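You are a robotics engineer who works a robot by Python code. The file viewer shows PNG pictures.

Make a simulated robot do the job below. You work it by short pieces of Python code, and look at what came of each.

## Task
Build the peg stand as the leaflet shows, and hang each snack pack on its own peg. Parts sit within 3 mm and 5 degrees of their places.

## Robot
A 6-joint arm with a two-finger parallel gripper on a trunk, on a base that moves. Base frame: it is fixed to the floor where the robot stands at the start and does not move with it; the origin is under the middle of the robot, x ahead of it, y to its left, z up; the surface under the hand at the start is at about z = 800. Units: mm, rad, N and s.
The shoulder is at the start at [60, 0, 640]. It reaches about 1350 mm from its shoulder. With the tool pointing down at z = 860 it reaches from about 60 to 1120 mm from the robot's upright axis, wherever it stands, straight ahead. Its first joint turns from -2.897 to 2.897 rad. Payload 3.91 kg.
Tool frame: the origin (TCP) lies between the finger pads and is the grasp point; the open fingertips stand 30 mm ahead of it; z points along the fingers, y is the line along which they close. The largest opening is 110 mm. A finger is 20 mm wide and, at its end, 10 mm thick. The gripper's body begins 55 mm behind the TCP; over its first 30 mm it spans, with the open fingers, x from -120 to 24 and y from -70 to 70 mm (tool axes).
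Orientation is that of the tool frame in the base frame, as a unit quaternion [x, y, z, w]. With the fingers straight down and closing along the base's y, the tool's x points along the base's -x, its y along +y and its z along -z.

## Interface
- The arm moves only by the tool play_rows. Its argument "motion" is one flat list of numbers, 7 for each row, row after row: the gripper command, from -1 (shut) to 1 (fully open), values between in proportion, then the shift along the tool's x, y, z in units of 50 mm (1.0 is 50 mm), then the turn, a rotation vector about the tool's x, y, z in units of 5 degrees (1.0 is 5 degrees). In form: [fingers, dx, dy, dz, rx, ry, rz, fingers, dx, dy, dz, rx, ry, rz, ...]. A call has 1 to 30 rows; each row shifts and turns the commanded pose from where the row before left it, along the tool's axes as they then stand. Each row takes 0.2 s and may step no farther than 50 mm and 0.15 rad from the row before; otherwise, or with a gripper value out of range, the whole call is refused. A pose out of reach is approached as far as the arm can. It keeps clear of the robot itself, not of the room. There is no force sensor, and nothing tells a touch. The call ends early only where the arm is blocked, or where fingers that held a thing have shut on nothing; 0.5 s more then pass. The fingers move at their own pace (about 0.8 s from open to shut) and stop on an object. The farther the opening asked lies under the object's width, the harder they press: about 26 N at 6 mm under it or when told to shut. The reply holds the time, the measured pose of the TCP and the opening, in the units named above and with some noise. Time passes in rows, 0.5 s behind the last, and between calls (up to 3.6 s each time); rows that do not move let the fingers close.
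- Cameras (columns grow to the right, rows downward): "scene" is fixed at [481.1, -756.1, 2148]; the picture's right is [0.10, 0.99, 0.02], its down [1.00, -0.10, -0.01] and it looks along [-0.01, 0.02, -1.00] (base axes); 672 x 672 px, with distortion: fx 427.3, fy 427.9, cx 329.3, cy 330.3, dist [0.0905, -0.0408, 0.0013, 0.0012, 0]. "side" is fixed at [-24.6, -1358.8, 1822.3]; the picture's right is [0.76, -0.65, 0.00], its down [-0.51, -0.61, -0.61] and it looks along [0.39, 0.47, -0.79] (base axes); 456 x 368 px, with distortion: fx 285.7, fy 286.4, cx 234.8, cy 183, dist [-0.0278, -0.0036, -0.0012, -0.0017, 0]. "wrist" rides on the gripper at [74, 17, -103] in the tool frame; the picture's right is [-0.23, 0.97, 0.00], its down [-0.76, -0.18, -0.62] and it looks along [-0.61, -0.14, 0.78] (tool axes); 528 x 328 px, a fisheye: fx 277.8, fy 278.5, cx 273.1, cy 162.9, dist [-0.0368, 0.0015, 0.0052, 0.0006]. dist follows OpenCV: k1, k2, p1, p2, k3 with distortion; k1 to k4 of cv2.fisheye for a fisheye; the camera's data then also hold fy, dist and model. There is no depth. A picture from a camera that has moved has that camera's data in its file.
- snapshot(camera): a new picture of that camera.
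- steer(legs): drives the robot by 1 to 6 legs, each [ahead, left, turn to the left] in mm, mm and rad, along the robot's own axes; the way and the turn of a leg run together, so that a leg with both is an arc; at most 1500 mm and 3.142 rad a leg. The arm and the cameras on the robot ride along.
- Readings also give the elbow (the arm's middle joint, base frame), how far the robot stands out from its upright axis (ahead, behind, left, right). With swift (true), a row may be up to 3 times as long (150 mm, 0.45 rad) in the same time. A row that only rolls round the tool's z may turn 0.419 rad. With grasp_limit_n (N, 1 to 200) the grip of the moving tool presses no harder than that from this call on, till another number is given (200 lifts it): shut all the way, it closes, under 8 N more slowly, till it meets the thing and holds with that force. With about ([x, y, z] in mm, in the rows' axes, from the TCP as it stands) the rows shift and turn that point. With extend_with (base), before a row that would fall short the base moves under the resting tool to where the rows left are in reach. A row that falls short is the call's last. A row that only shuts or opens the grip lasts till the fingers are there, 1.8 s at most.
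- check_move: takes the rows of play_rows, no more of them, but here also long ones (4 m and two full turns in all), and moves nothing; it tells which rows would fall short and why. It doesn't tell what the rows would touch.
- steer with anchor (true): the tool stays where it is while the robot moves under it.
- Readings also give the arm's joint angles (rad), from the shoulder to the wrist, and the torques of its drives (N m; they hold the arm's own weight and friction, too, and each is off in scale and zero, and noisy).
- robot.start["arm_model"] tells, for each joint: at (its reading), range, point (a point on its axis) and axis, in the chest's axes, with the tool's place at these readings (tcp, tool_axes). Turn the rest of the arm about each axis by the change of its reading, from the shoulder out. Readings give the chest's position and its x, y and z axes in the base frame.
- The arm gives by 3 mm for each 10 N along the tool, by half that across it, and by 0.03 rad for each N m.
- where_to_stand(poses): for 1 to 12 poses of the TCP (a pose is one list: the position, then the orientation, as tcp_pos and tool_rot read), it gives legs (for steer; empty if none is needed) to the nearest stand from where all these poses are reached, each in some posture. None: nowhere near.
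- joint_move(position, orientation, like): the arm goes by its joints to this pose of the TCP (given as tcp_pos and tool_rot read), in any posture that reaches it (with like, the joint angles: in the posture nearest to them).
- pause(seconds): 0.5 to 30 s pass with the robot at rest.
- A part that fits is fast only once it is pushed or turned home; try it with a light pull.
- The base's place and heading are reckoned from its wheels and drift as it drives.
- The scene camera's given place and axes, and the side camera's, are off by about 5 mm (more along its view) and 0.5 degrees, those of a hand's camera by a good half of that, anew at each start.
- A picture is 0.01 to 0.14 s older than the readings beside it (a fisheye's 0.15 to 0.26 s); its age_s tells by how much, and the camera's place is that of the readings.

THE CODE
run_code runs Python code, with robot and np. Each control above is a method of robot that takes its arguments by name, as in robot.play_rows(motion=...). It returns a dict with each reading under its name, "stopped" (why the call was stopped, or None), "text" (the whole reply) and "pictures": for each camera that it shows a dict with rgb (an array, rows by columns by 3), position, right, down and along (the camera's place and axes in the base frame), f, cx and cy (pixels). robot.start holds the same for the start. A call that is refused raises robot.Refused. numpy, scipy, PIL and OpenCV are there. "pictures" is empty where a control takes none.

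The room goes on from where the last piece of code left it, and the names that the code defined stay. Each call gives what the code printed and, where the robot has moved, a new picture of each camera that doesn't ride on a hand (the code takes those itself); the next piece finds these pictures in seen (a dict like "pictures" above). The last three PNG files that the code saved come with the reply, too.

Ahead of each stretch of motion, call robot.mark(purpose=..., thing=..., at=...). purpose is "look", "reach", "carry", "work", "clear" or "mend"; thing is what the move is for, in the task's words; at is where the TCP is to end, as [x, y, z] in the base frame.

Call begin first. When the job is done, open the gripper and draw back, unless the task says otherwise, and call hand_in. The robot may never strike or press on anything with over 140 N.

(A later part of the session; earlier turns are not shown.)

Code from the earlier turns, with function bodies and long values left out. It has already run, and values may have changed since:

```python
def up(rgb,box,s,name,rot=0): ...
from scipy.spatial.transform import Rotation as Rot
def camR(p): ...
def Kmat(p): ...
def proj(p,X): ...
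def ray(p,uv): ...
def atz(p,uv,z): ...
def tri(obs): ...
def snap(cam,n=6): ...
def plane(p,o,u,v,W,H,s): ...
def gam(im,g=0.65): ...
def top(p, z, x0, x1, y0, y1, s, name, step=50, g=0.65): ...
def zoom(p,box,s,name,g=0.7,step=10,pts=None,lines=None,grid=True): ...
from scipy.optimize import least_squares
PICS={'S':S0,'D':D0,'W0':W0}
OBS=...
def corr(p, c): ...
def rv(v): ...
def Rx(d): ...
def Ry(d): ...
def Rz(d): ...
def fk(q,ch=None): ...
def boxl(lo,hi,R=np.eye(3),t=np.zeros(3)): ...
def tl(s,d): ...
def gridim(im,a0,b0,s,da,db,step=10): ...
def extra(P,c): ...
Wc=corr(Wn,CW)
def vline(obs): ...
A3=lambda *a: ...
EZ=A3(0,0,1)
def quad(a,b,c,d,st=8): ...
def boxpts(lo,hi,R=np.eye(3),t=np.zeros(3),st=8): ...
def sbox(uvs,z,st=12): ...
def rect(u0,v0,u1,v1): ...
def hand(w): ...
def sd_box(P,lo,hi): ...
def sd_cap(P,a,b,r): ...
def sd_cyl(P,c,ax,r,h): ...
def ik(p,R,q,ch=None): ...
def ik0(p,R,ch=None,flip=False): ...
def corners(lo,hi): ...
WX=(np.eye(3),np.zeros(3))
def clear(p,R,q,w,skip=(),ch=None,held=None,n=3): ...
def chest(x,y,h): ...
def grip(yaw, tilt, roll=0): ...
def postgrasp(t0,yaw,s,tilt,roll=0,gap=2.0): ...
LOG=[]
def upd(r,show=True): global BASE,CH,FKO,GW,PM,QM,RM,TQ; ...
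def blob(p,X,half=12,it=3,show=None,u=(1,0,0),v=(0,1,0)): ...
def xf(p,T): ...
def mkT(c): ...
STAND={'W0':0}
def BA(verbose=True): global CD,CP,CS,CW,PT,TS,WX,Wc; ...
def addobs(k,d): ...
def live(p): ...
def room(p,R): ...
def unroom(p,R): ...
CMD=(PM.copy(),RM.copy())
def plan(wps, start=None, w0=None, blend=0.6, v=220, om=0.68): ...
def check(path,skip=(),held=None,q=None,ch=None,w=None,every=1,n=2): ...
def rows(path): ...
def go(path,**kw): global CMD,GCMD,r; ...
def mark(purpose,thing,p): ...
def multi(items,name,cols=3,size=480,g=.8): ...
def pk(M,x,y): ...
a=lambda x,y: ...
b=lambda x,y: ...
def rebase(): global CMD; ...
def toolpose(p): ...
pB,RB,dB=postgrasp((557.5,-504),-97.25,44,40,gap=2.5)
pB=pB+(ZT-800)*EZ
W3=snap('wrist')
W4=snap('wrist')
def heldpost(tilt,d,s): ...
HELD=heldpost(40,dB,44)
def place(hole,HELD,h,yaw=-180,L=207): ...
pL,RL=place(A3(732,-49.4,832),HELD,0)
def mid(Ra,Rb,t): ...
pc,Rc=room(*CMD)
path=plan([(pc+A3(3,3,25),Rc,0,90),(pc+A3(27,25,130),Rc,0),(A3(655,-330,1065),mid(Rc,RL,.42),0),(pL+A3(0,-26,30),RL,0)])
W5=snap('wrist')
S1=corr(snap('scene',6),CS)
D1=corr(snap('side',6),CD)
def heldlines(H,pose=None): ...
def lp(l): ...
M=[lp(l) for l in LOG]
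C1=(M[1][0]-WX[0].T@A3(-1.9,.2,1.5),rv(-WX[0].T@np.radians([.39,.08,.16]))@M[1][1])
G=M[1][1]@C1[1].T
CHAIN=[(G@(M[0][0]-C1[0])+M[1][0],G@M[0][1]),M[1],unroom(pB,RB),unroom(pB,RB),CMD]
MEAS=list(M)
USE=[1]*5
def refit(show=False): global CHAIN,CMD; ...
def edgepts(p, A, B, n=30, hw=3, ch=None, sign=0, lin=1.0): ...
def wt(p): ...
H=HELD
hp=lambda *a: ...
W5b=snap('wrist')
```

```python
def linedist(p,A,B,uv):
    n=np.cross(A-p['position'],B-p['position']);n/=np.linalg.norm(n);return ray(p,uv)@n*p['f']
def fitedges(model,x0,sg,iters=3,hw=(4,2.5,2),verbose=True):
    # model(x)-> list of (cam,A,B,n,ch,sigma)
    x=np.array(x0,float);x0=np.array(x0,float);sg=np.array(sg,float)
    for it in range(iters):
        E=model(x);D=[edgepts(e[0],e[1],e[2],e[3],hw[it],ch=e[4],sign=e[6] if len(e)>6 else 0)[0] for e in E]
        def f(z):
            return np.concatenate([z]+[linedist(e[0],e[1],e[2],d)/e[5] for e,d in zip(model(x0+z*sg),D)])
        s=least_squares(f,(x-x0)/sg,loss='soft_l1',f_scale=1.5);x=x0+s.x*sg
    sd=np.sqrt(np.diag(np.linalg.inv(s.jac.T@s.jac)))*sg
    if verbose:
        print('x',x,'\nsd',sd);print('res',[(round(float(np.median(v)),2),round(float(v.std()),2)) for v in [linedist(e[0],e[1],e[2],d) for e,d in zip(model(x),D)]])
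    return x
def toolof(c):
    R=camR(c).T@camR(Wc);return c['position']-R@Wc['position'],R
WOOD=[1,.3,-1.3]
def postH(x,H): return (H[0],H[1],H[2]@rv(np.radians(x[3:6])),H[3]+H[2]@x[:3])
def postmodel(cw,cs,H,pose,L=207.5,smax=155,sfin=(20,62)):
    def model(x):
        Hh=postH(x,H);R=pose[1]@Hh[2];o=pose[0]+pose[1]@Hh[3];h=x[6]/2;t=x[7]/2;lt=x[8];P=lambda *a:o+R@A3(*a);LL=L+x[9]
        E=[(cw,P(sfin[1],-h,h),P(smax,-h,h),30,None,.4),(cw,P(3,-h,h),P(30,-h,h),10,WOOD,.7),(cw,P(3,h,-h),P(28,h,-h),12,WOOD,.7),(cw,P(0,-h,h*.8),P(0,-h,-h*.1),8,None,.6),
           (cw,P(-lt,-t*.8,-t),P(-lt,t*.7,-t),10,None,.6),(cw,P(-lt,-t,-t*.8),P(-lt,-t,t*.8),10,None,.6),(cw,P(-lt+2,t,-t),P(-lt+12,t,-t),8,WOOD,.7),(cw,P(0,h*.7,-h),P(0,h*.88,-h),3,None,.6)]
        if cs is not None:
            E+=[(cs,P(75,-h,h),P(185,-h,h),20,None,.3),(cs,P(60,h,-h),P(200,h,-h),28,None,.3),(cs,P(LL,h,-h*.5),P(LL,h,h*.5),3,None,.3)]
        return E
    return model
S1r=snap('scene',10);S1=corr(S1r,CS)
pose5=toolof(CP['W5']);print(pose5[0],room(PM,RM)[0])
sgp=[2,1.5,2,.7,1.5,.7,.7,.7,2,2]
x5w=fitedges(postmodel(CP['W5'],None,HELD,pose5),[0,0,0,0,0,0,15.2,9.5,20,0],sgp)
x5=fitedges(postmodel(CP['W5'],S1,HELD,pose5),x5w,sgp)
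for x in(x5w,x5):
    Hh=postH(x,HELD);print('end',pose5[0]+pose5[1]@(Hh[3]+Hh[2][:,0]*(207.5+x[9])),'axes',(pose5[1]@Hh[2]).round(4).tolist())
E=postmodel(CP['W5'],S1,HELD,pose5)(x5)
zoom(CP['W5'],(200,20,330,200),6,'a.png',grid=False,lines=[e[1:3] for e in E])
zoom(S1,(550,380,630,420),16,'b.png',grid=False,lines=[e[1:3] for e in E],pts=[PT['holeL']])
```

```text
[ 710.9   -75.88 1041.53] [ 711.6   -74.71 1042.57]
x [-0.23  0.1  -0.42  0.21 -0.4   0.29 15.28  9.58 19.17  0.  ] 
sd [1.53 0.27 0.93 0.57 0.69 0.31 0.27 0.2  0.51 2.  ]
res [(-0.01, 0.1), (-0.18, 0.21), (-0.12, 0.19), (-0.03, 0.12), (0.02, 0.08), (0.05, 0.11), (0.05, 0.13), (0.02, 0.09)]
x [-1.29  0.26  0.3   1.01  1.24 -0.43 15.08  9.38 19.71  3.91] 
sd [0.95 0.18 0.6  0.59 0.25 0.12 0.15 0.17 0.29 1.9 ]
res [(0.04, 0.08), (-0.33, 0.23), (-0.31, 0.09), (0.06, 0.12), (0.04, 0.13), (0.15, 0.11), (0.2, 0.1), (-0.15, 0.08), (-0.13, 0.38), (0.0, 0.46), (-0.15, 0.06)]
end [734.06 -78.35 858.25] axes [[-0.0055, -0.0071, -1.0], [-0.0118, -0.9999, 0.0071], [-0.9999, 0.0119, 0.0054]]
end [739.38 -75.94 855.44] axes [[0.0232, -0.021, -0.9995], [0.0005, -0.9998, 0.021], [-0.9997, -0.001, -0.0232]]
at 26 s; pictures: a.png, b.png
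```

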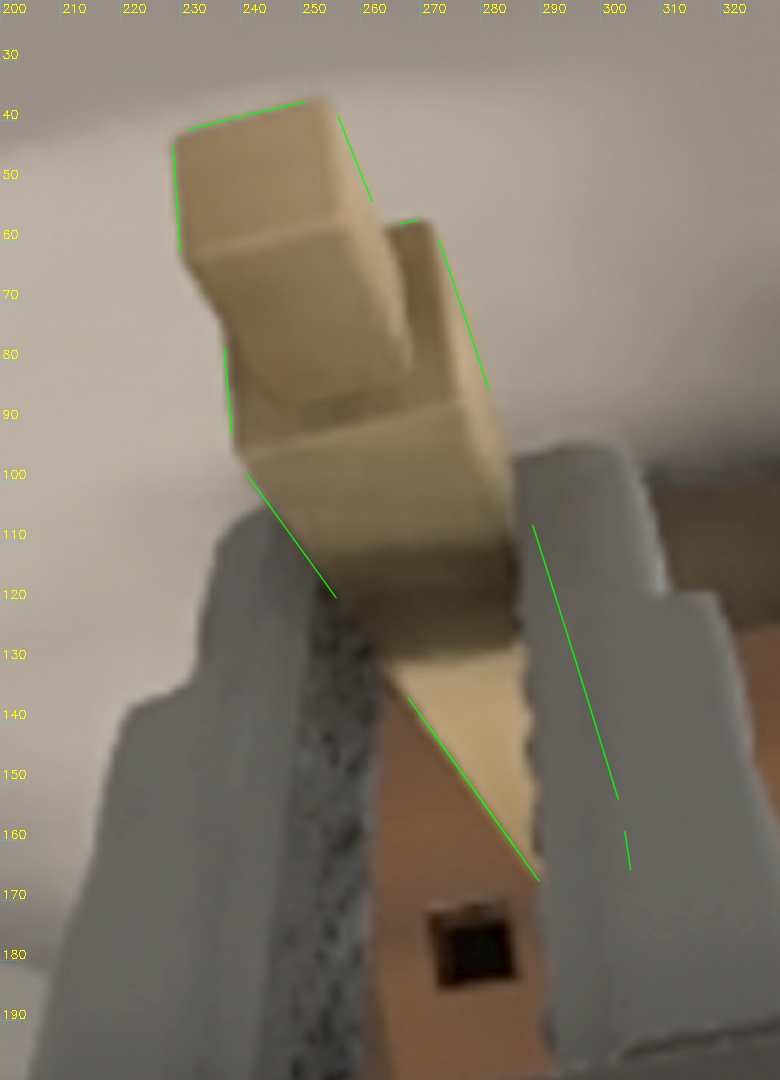

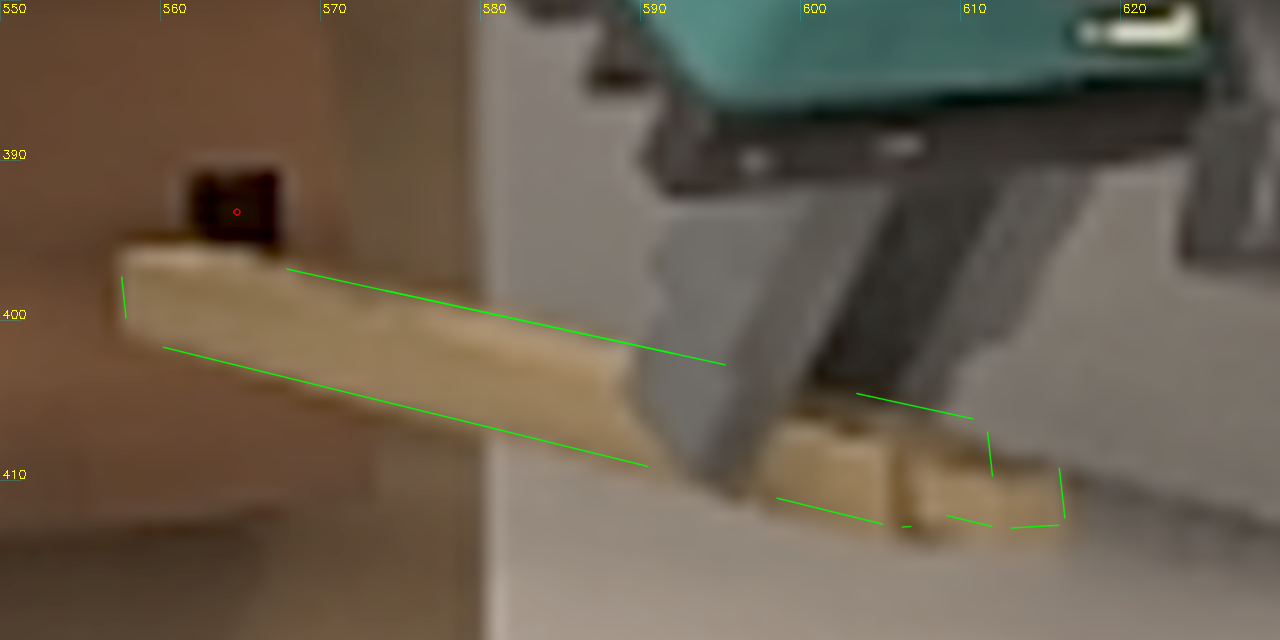

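```python
def fitedges(model,x0,sg,iters=3,hw=(4,2.5,2),verbose=True,more=None,xi=None,out=None):
    x0=np.array(x0,float);sg=np.array(sg,float);x=x0.copy() if xi is None else np.array(xi,float)
    for it in range(iters):
        E=model(x);D=[edgepts(e[0],e[1],e[2],e[3],hw[it] if e[0]['model']=='fisheye' else min(hw[it],2.5),ch=e[4],sign=e[6] if len(e)>6 else 0)[0] for e in E]
        def f(z):
            return np.concatenate([z]+[linedist(e[0],e[1],e[2],d)/e[5] for e,d in zip(model(x0+z*sg),D)]+([more(x0+z*sg)] if more else []))
        s=least_squares(f,(x-x0)/sg,loss='soft_l1',f_scale=1.5);x=x0+s.x*sg
    C=np.linalg.inv(s.jac.T@s.jac);sd=np.sqrt(np.diag(C))*sg
    if verbose:
        print('x',x,'\nsd',sd);print('res',[(round(float(np.median(v)),2),round(float(v.std()),2)) for v in [linedist(e[0],e[1],e[2],d) for e,d in zip(model(x),D)]],more(x) if more else '')
    if out:
        J=np.array([(out(x+1e-3*sg*np.eye(len(x))[i])-out(x))/1e-3 for i in range(len(x))]).T;print('out',out(x),'sd',np.sqrt(np.diag(J@C@J.T)))
    return x
def movecam(c,x):
    p,R=toolof(c);G=rv(np.radians(x[3:6]));return xf(c,(G,p+x[:3]-G@p))
def full(cw,cs,H,holes,srange=(118,200),**kw):
    def model(x):
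        c=movecam(cw,x[10:16]);pose=toolof(c);E=postmodel(c,None,H,pose,**kw)(x)
        Hh=postH(x,H);R=pose[1]@Hh[2];o=pose[0]+pose[1]@Hh[3];h=x[6]/2+x[16];P=lambda *a:o+R@A3(*a);LL=207.5+x[9]
        if cs is not None:E+=[(cs,P(srange[0]+20,-h,h),P(srange[1],-h,h),16,None,.25),(cs,P(srange[0],h,-h),P(srange[1],h,-h),20,None,.25),(cs,P(LL,h,-h*.5),P(LL,h,h*.5),3,None,.3),(cs,P(3,h,-h),P(105,h,-h),20,WOOD,.8)]
        return E
    def more(x):
        c=movecam(cw,x[10:16]);return np.concatenate([(proj(c,PT[k])-uv)/.2 for k,uv in holes.items()])
    def out(x):
        pose=toolof(movecam(cw,x[10:16]));Hh=postH(x,H);R=pose[1]@Hh[2]
        return np.r_[pose[0]+pose[1]@Hh[3]+R[:,0]*(207.5+x[9]),np.degrees(Rot.from_matrix(R@(Rz(180)@Ry(90)).T).as_rotvec())]
    return model,more,out
X0=[0,0,0,0,0,0,15.3,9.5,20,0]+[0]*7
SG=[2,1.5,2,.4,1,.4,.5,.7,2,1.5]+[1.5,1.5,1.5,.4,.4,.4,.4]
m,mo,ou=full(CP['W5'],S1,HELD,{k:OBS[k]['W5'] for k in('holeL','holeR')})
x5=fitedges(m,X0,SG,more=mo,out=ou)
zoom(S1,(550,380,630,420),16,'b.png',grid=False,lines=[e[1:3] for e in m(x5)],pts=[PT['holeL']])
# what the post's pose in the hand was while it lay on the table
p3,R3=toolof(CP['W3']);s0=(PT['Bs0']+PT['Bs1'])/2-7.7*EZ;e0=(PT['Be0']+PT['Be1'])/2-7.7*EZ
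for c in(CP['W3'],live(W4)):
    p3,R3=toolof(c);print(HELD[2].T@(R3.T@(s0-p3)-HELD[3]),HELD[2].T@(R3.T@(e0-p3)-HELD[3]))
```

```text
x [ 1.52 -0.19 -1.4   0.16  0.37 -0.04 15.61  9.74 19.88 -0.04  1.52 -0.3   0.29  0.07  0.4  -0.   -0.18] 
sd [1.11 0.2  0.69 0.38 0.2  0.1  0.18 0.18 0.31 1.24 0.84 1.01 0.77 0.24 0.22 0.09 0.15]
res [(-0.0, 0.09), (-0.22, 0.23), (-0.19, 0.13), (-0.02, 0.13), (0.05, 0.07), (0.14, 0.12), (0.08, 0.1), (0.05, 0.09), (0.01, 0.16), (0.0, 0.07), (-0.01, 0.07), (0.17, 0.36)] [-0.14  0.27  0.1  -0.01]
out [738.04 -76.98 856.64  -0.28  -0.05  -0.35] sd [0.34 0.4  1.24 0.26 0.26 0.39]
[-0.39 -2.66 -0.83] [207.17  -2.13  -0.79]
[ 0.13 -2.05 -0.21] [207.69  -1.6   -1.94]
at 26 s; pictures: b.png
```

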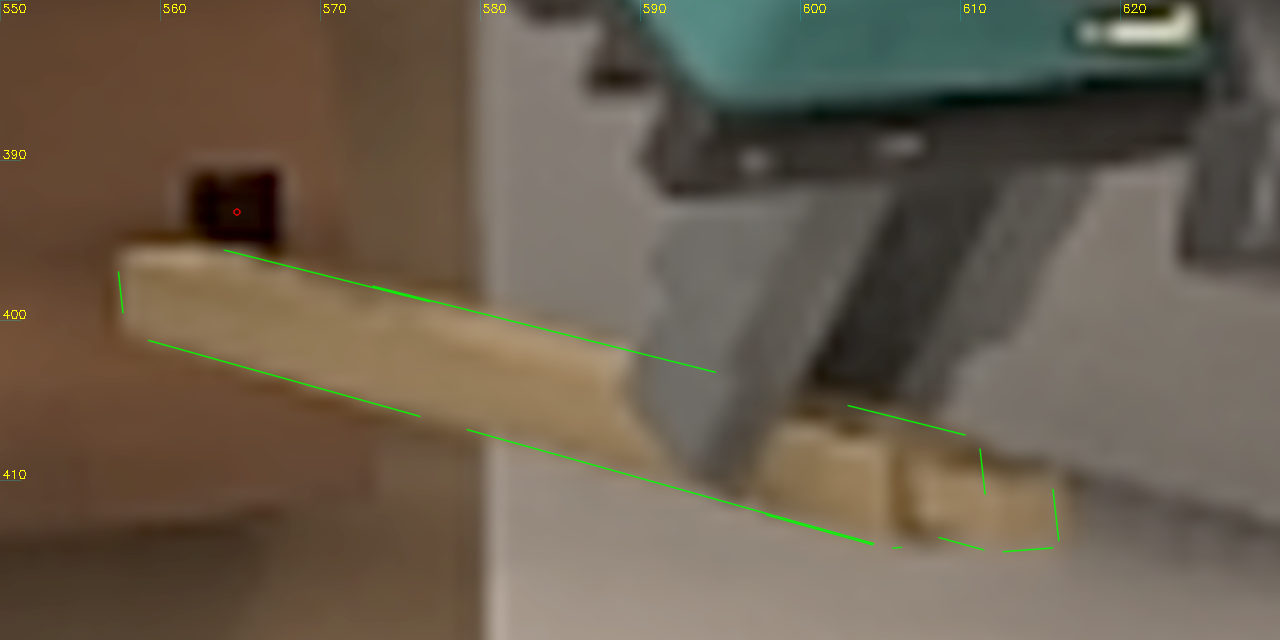

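```python
def delta(d,rot=(0,0,0),piv=None,pose=None):
    # shift the commanded pose by d and turn it by rot (deg, room axes) about the tool point piv
    p,R=pose or room(*CMD);G=rv(np.radians(rot));c=p+R@(np.zeros(3) if piv is None else piv)
    return c+np.array(d,float)+G@(p-c),G@R
o=ou(x5);Hh=postH(x5,HELD);END=Hh[3]+Hh[2][:,0]*207.5
p,R=delta(PT['holeL']+3.5*EZ-o[:3],A3(0,0,.27)-o[3:],END)
go(plan([(p+8*EZ,R,0,90),(p,R,0,40)],blend=.4))
W6=snap('wrist',8);S1=corr(snap('scene',10),CS)
c6=live(W6)
c5=movecam(CP['W5'],x5[10:16])
zoom(c6,(200,20,500,220),4.5,'a.png',grid=False,lines=heldlines(Hh),pts=[PT['holeL'],PT['holeR']])
zoom(S1,(550,380,630,420),16,'b.png',grid=False,pts=[PT['holeL']])
```

```text
t 27.5 room [ 702.5  -47.1 1020.7] err [-0.4  0.7 -0.3] [ 0.05 -0.18 -0.05] w 14.9 tq [  2.22  -8.94   0.68 -26.94   1.2   -0.09   0.13] None ["joints allow a turn about the tool's z of: [1.396, -4.538]"]
at 27 s; pictures: scene, side, a.png, b.png
```

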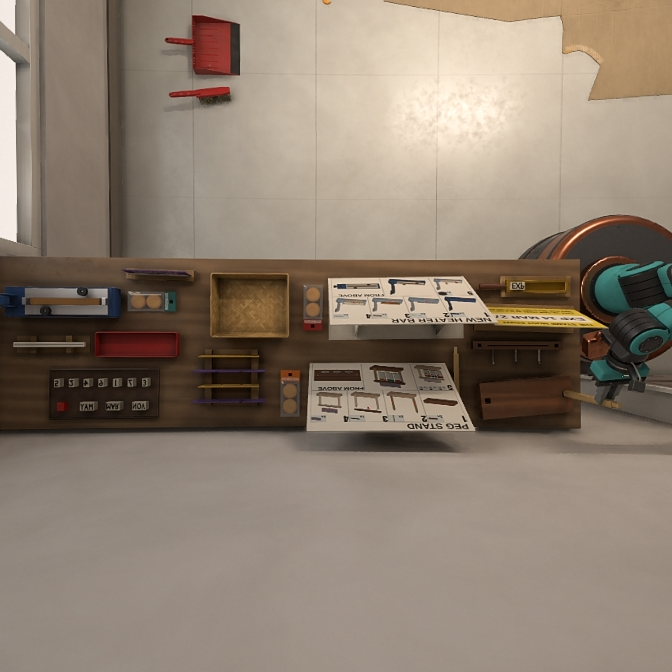

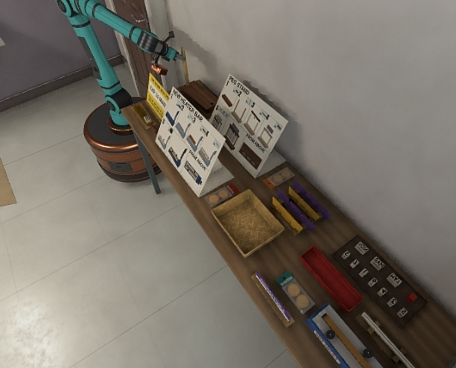

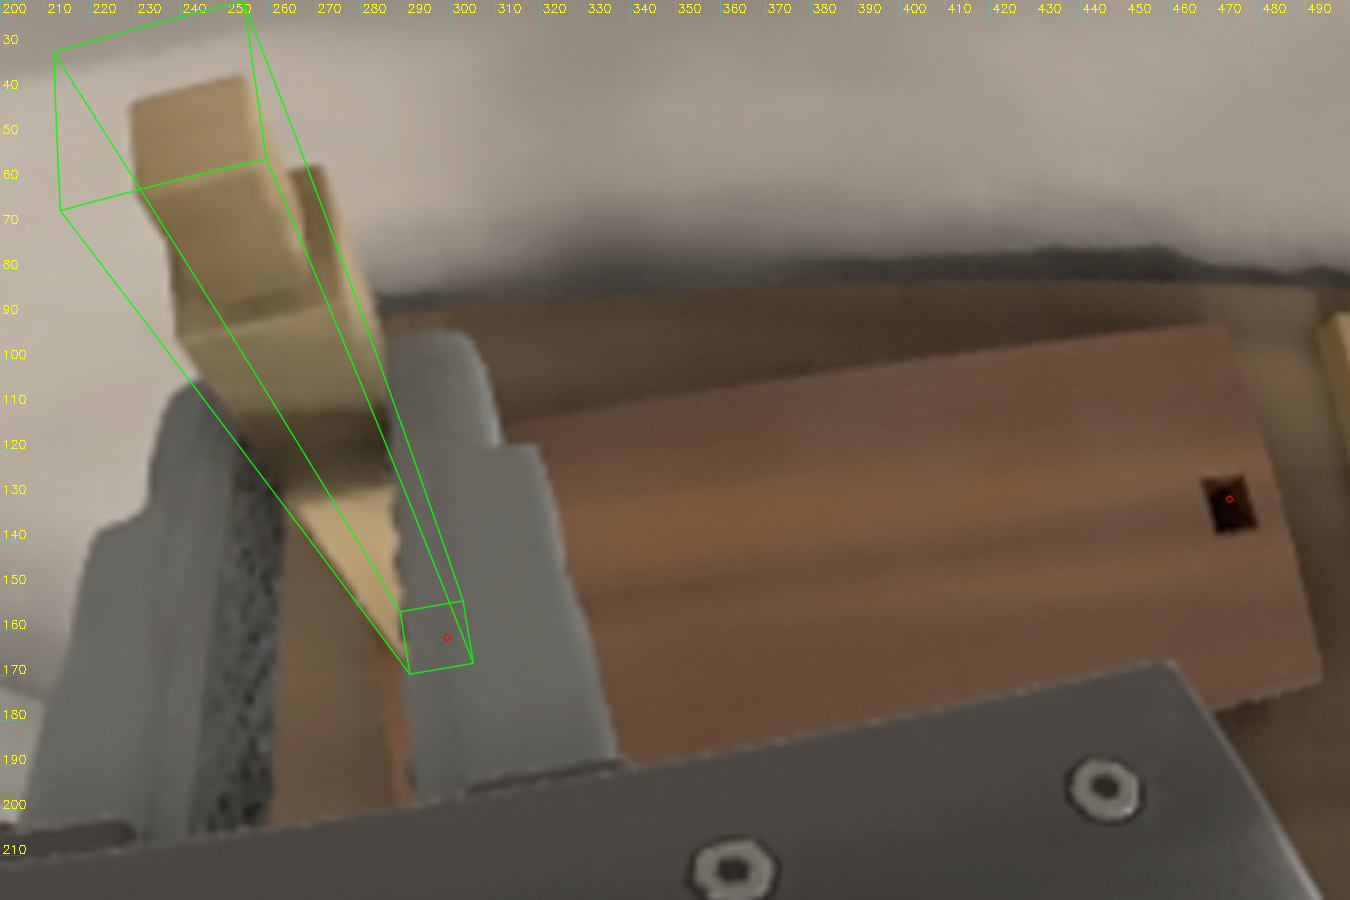

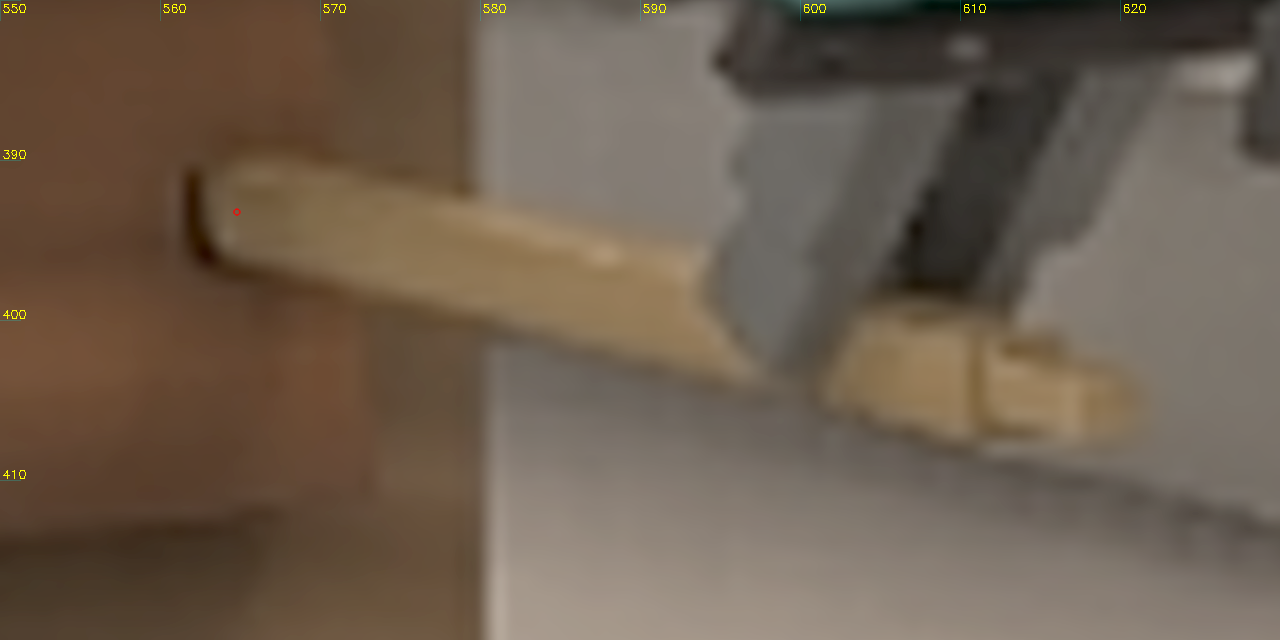

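```python
S5=corr(S1r,CS);S6=S1
RED=[1,-1.2,0.1]
def baseedges(c,xb,back=(-60,-290),right=(700,780),left=None):
    HL,HR=PT['holeL'],PT['holeR'];v=(HL-HR)/np.linalg.norm(HL-HR);u=np.cross(v,EZ)
    B=lambda a,b:HR+u*(a-731)+v*(b+278.6)
    E=[(c,B(786+xb[0]+xb[3]*(back[0]+164)/115,back[0]),B(786+xb[0]+xb[3]*(back[1]+164)/115,back[1]),40,RED,.6)]
    if right:E+=[(c,B(right[0],-298.6+xb[1]),B(right[1],-298.6+xb[1]),20,RED,.6)]
    if left:E+=[(c,B(left[0],-28.8+xb[2]),B(left[1],-28.8+xb[2]),8,RED,.6)]
    return E
m5,mo5,ou5=full(CP['W5'],S5,HELD,{k:OBS[k]['W5'] for k in('holeL','holeR')})
m6,mo6,ou6=full(c6,S6,HELD,{'holeR':blob(c6,PT['holeR'],13)[0]},srange=(138,200))
x6of=lambda x:np.r_[x[:10],x[17:23],x[16]]
mj=lambda x:m5(x[:17])+m6(x6of(x))+baseedges(movecam(CP['W5'],x[10:16]),x[23:],back=(-125,-290),right=(712,780),left=(704,712))+baseedges(movecam(c6,x[17:23]),x[23:],back=(-85,-290),right=(690,780),left=(692,720))
moj=lambda x:np.r_[mo5(x[:17]),mo6(x6of(x)),(x[13:16]-x[20:23])/.12]
xj=fitedges(mj,X0+[0]*10,SG+[1.5]*3+[.4]*3+[1,1,1,.5],more=moj,out=lambda x:ou6(x6of(x))-np.r_[PT['holeL'],0,0,.27],xi=np.r_[x5,x5[10:16],0,0,0,0],hw=(2.5,2,2))
E=mj(xj)
zoom(movecam(c6,xj[17:23]),(200,20,500,220),4.5,'a.png',grid=False,lines=[e[1:3] for e in E[-3:]],pts=[PT['holeL'],PT['holeR']])
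```

```text
x [ 2.81 -0.42 -2.21  0.27  0.16  0.02 15.78  9.87 20.01 -0.2   0.73 -0.11 -0.12  0.02  0.17  0.   -0.24  1.58  0.7   1.63 -0.02  0.06  0.07  0.12  0.25 -0.26
  0.13] 
sd [1.04 0.18 0.64 0.37 0.18 0.09 0.17 0.15 0.24 1.2  0.64 0.76 0.64 0.18 0.17 0.08 0.13 0.64 0.76 0.73 0.18 0.17 0.09 0.23 0.32 0.33 0.25]
res [(-0.07, 0.09), (-0.22, 0.22), (-0.2, 0.14), (-0.0, 0.12), (0.04, 0.08), (0.13, 0.11), (0.07, 0.11), (0.04, 0.09), (-0.02, 0.16), (-0.0, 0.07), (0.18, 0.08), (0.12, 0.35), (0.11, 0.16), (-0.29, 0.19), (-0.17, 0.13), (-0.0, 0.12), (0.06, 0.08), (0.14, 0.12), (0.14, 0.06), (0.08, 0.08), (0.02, 0.08), (0.03, 0.09), (-0.23, 0.09), (0.02, 0.2), (0.0, 0.57), (0.07, 0.4), (-0.1, 0.49), (0.04, 0.41), (-0.02, 0.59), (0.15, 0.43)] [-0.3   0.36  0.43  0.15 -0.28 -0.11  0.32  0.89 -0.54]
out [-1.43  1.33  3.08  0.15 -0.19 -0.14] sd [0.25 0.41 1.07 0.2  0.2  0.38]
at 27 s; pictures: a.png
```

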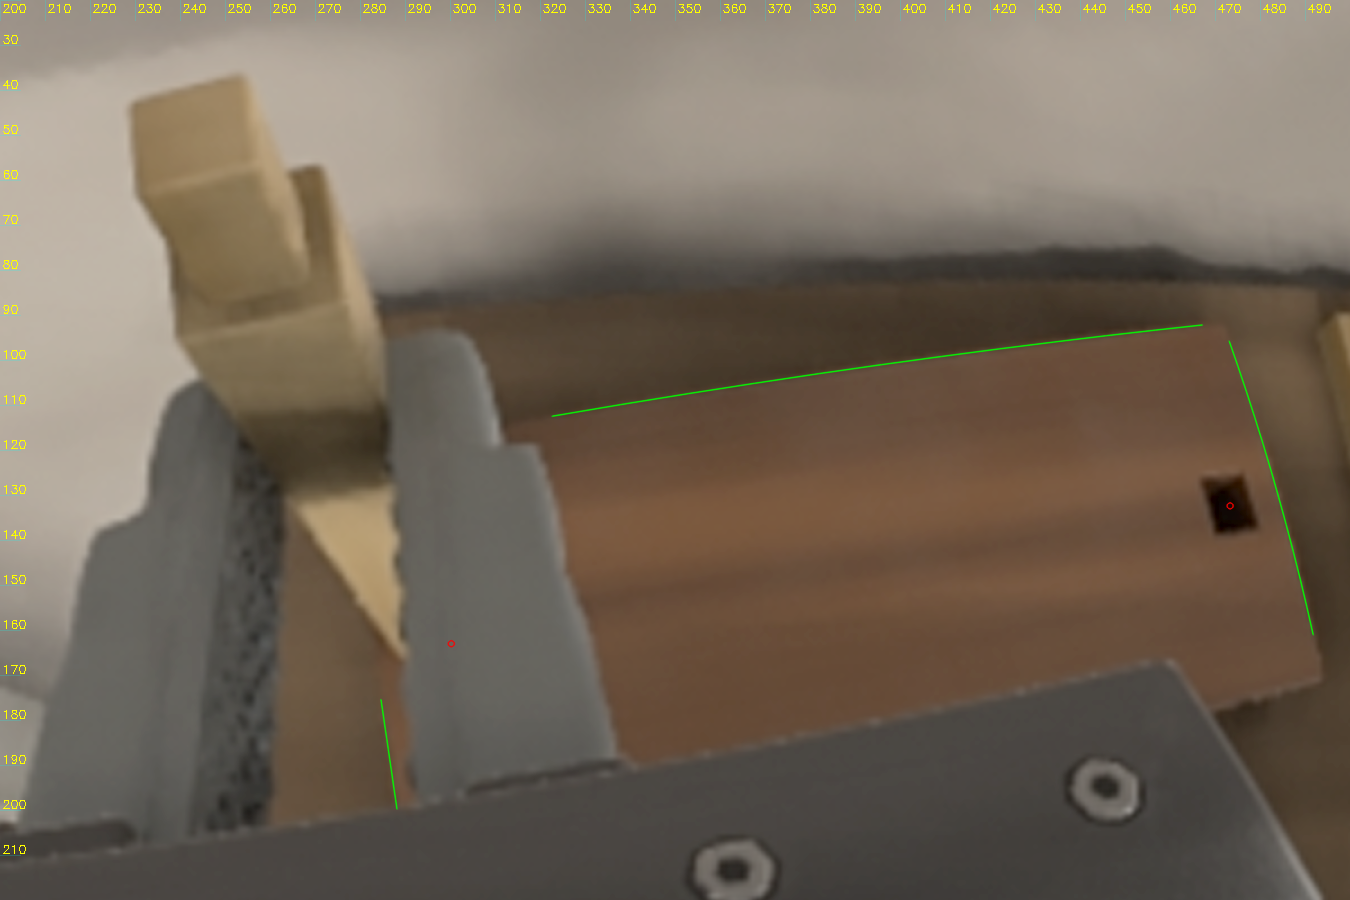

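```python
Hh=postH(xj,HELD);END=Hh[3]+Hh[2][:,0]*207.5
mark('work','first post',room(*CMD)[0]-25*EZ)
p1,R1=delta((1.4,-1.3,-.5),(0,0,.1),END)
go([(p1,R1,0),(p1-2*EZ,R1,0),(p1-5.5*EZ,R1,0)])
def relook(show=True):
    global W7,S7,c7,x7
    W7=snap('wrist',8);S7=corr(snap('scene',10),CS);c7=live(W7)
    m7,mo7,ou7=full(c7,S7,HELD,{'holeR':blob(c7,PT['holeR'],13)[0]},srange=(138,195))
    mm=lambda x:m7(x)[:10]+baseedges(movecam(c7,x[10:16]),xj[23:],back=(-85,-290),right=(690,780),left=(692,720))
    x7=fitedges(mm,x6of(xj),[.3,.1,.2,.1,.1,.05,.05,.05,.1,.1,1,1,1,.12,.12,.12,.05],more=mo7,out=lambda x:ou7(x)-np.r_[PT['holeL'],0,0,.27],hw=(2.5,2,2),verbose=False)
    print(x7-x6of(xj))
    zoom(movecam(c7,x7[10:16]),(200,20,520,220),4,'a.png',grid=False,pts=[PT['holeL'],PT['holeR']])
    zoom(S7,(550,380,630,420),16,'b.png',grid=False,pts=[PT['holeL']])
relook()
```

```text
t 28.7 room [ 704.2  -48.8 1014.1] err [-0.1  0.3 -0.9] [ 0.1  -0.18  0.  ] w 14.9 tq [  1.87  -8.76   0.63 -27.41   1.17   0.05   0.18] None ["joints allow a turn about the tool's z of: [1.396, -4.538]"]
out [ 0.57  0.1  -5.01  0.05 -0.15 -0.16] sd [0.2  0.26 0.53 0.11 0.14 0.12]
[-0.   -0.01  0.01  0.01  0.01  0.01 -0.01 -0.   -0.    0.   -1.41 -0.14 -1.72  0.04  0.05 -0.06 -0.02]
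at 29 s; pictures: scene, side, a.png, b.png
```

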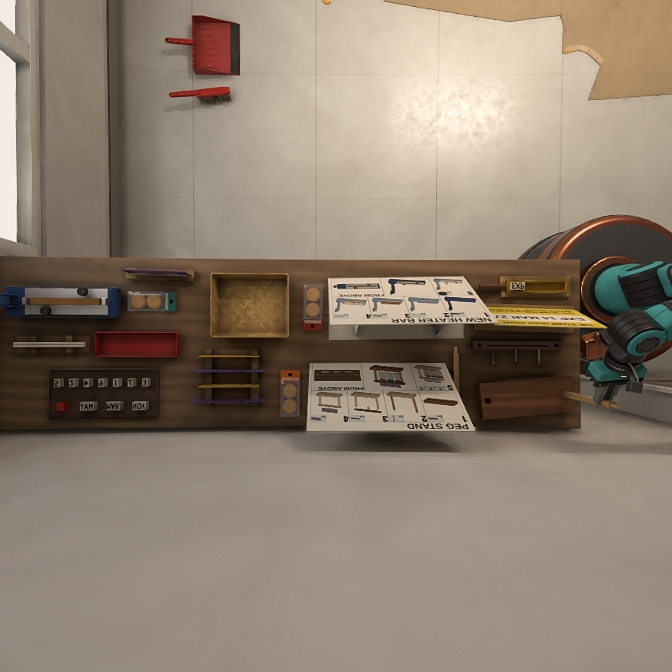

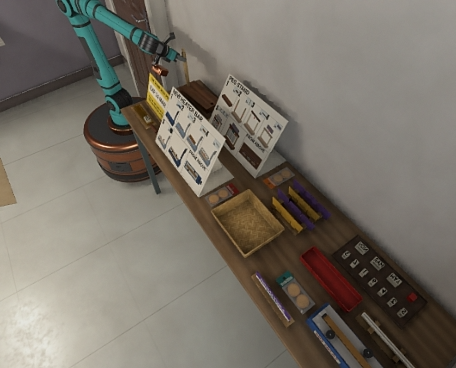

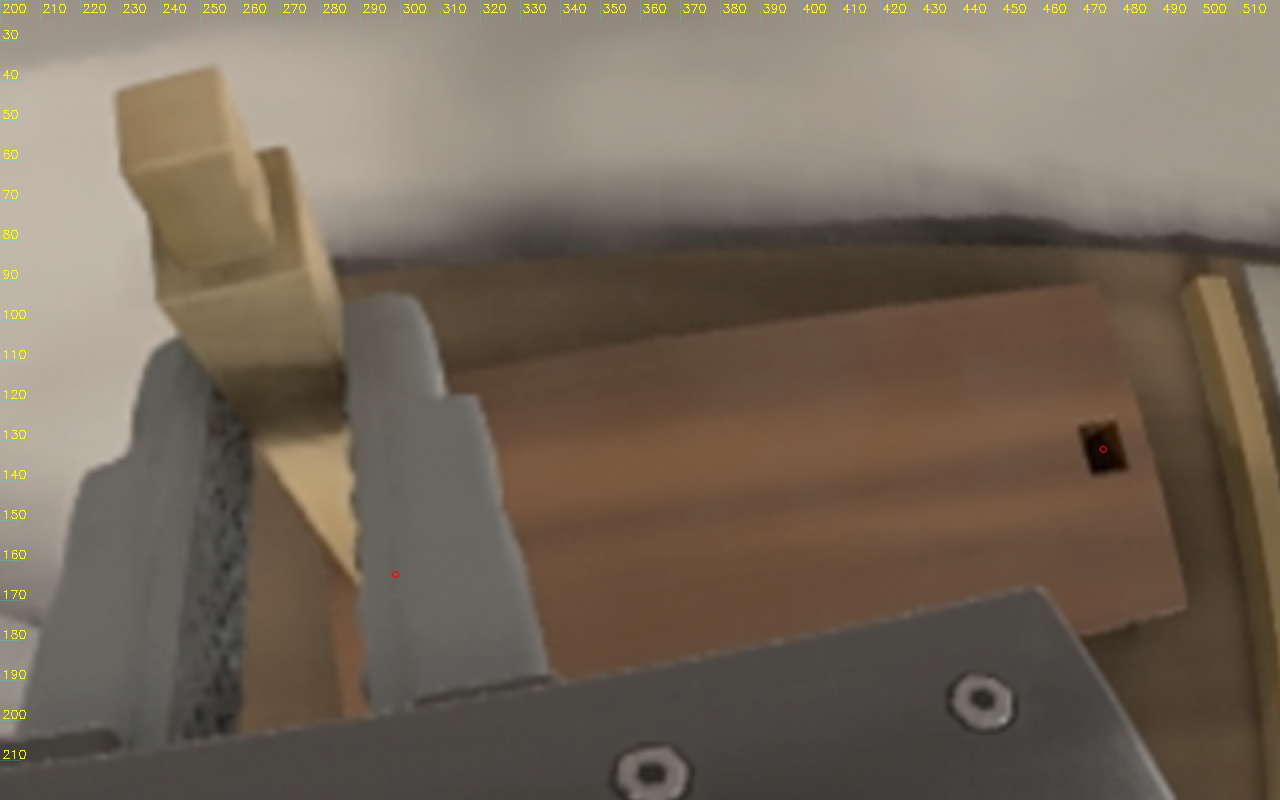

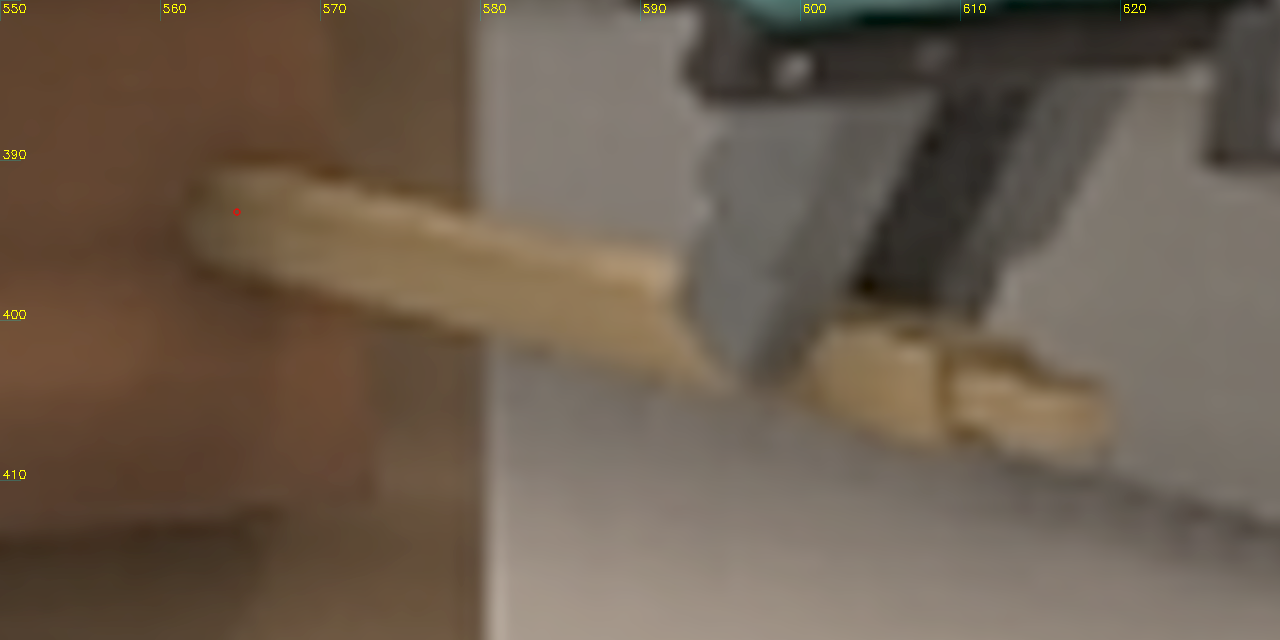

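```python
TQ0=TQ.copy()
def force(t0=None):
    t0=TQ0 if t0 is None else t0
    p,R,pt,ax=fk(QM);J=np.cross(ax,p+25*R[:,2]-pt)/1000;k=[0,1,3,4,5];w=A3(1,.7,1,2,2)
    return WX[0]@(-np.linalg.lstsq(J[k]*w[:,None],(TQ-t0)[k]*w,rcond=None)[0])
def push(ds,w=0,**kw):
    p,R=room(*CMD);go([(p+(d*EZ if np.isscalar(d) else np.array(d,float)),R,w) for d in ds],**kw);print('force on hand',force().round(1))
push([-4,-9,-13,-16])
relook()
```

```text
t 29.9 room [704.6 -47.9 999.4] err [0.4 1.3 0.4] [-0.16  0.08 -0.25] w 14.9 tq [  1.71  -9.44   0.7  -26.03   0.97   0.18   0.25] None ["joints allow a turn about the tool's z of: [1.396, -4.538]"]
force on hand [ 0.7 -1.5  1.1]
out [  0.64   0.28 -21.09  -0.15  -0.04  -0.23] sd [0.22 0.27 0.55 0.13 0.14 0.12]
[ 0.02 -0.02  0.06  0.01  0.05  0.06 -0.01 -0.   -0.01  0.   -0.2  -0.05 -2.55  0.1   0.01 -0.06 -0.03]
at 30 s; pictures: scene, side, a.png, b.png
```

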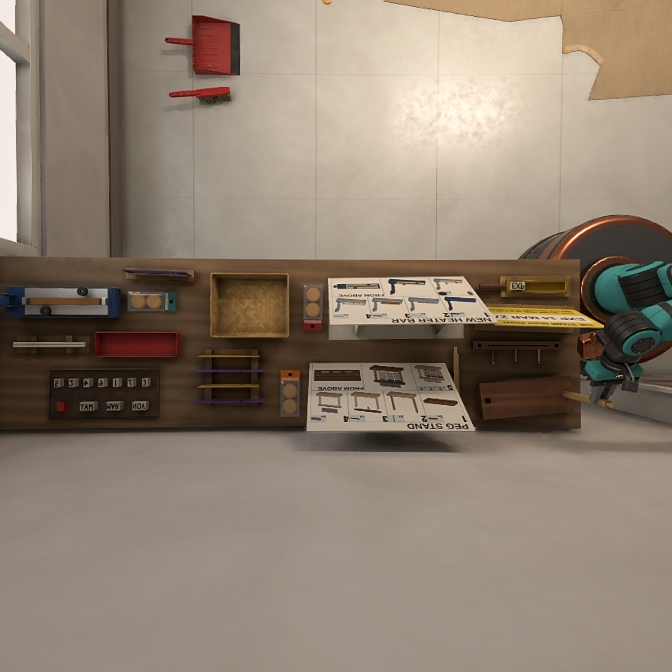

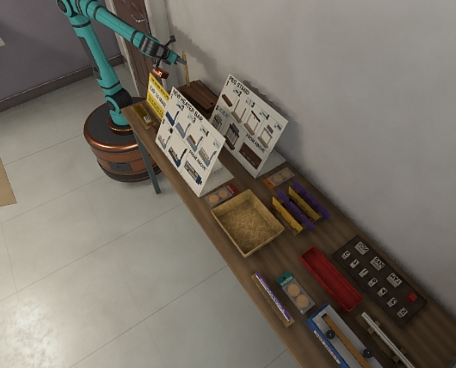

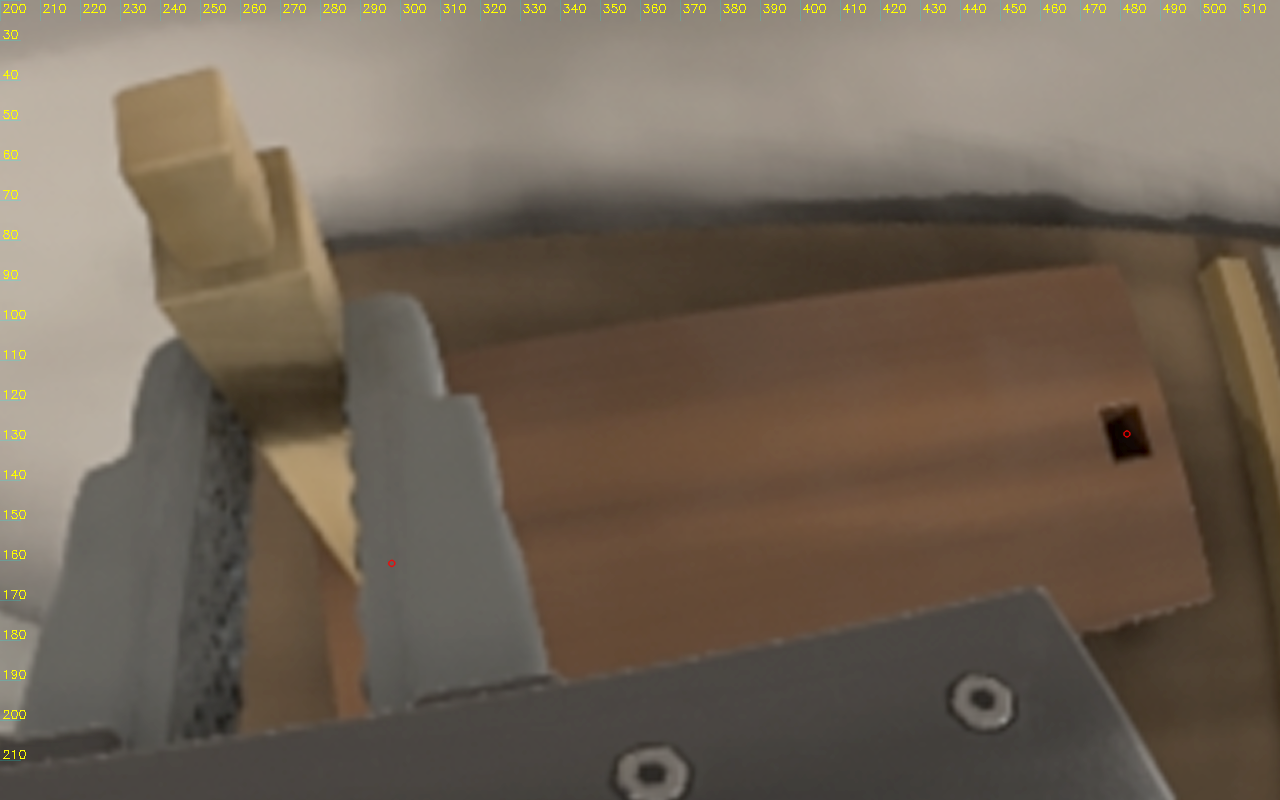

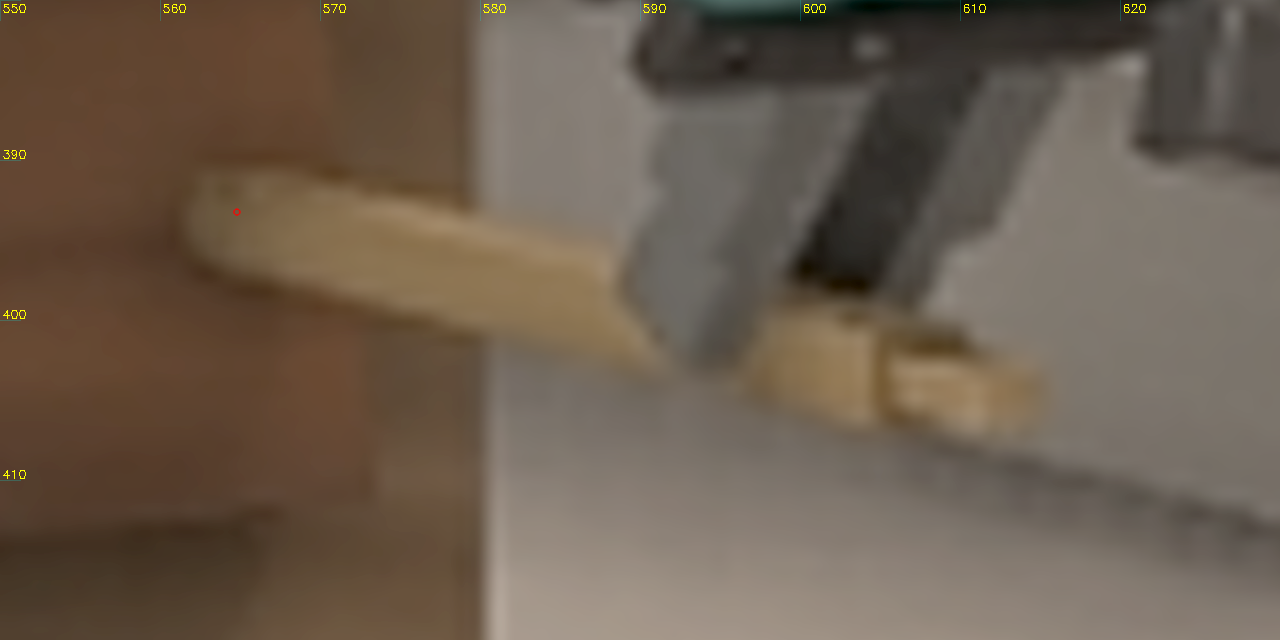

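```python
print(clear(PM,RM,QM,16,skip=('base',)))
push([-2.5,-5,-7])
relook()
```

```text
[(15.4, 'copper', 'yellow'), (104.2, 'f1', 'wall'), (116.1, 'copper', 'bar')]
t 30.8 room [703.8 -47.6 995.6] err [-0.4  1.5  3.6] [-0.1  -0.08 -0.09] w 14.9 tq [  2.31  -4.09   0.53 -20.37   0.1    0.11   0.17] None ["joints allow a turn about the tool's z of: [1.396, -4.538]"]
force on hand [-0.1 -0.5 10.4]
out [  0.71   0.52 -23.45   0.    -0.3   -0.19] sd [0.25 0.31 0.54 0.13 0.16 0.12]
[ 0.05 -0.07  0.07  0.02  0.21  0.07 -0.01 -0.    0.    0.   -0.07 -0.56 -2.18  0.05  0.06 -0.15 -0.04]
at 31 s; pictures: scene, side, a.png, b.png
```

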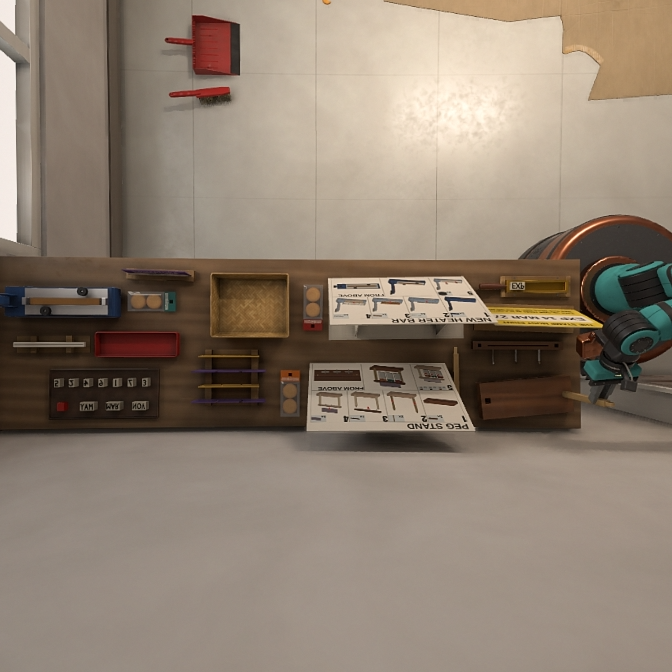

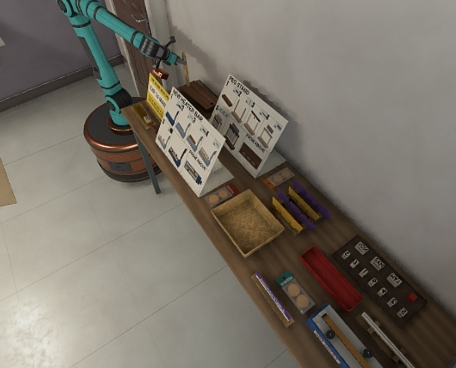

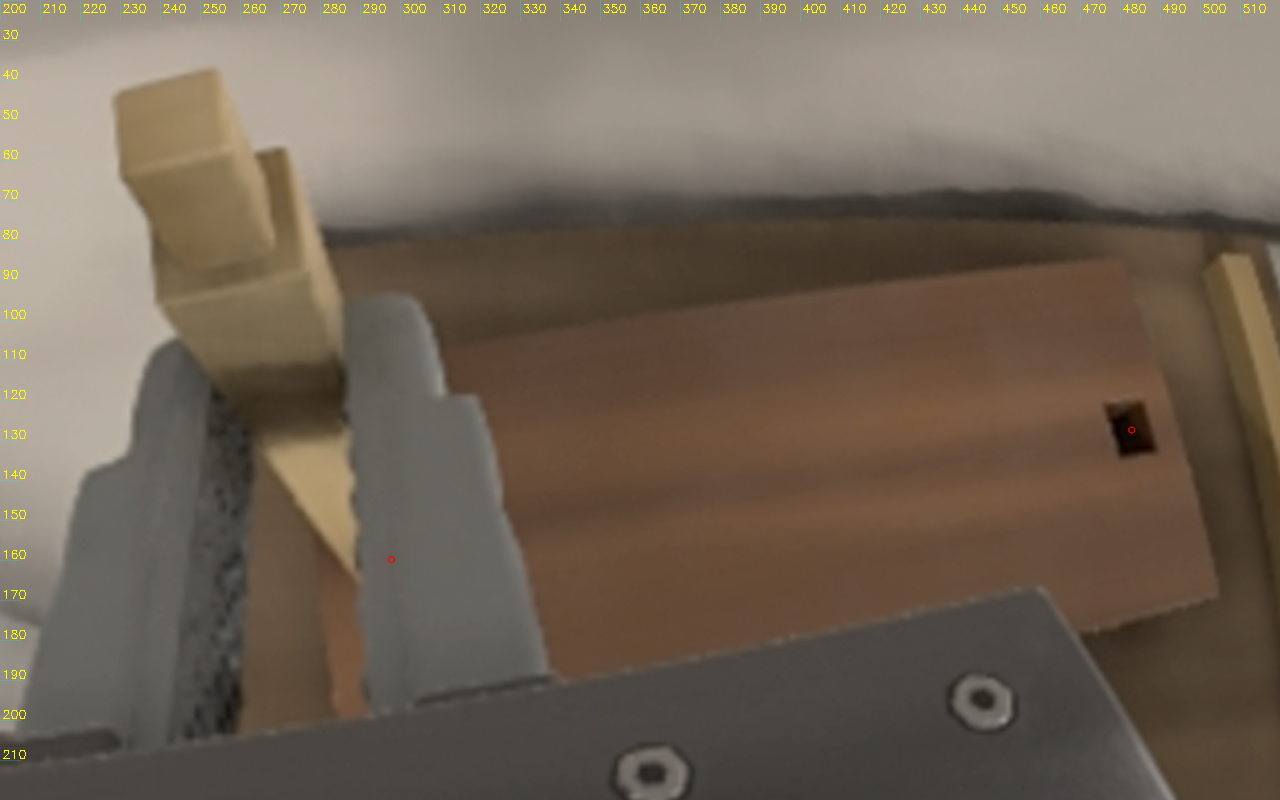

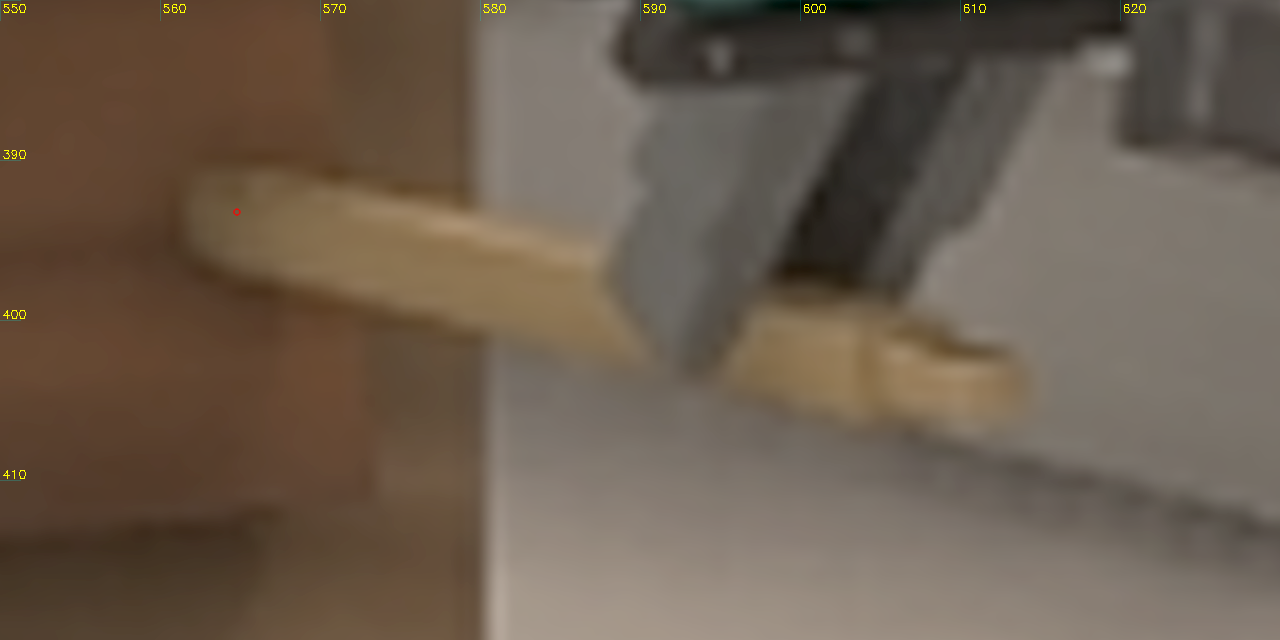

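```python
push([-2.5,-4.5])
relook()
```

```text
t 31.3 room [704.3 -48.2 996.3] err [0.  1.  8.8] [-0.05 -0.44  0.06] w 14.9 tq [  2.19   1.73   0.61 -13.42  -1.36   0.04   0.25] None ["joints allow a turn about the tool's z of: [1.396, -4.538]"]
force on hand [-1.3 -0.3 22. ]
out [  0.99   0.41 -24.38  -0.15  -0.73  -0.2 ] sd [0.25 0.31 0.6  0.15 0.15 0.12]
[ 0.05 -0.07  0.08  0.02  0.19  0.08 -0.01 -0.    0.    0.    0.26  1.37 -3.    0.12  0.02 -0.02 -0.05]
at 31 s; pictures: scene, side, a.png, b.png
```

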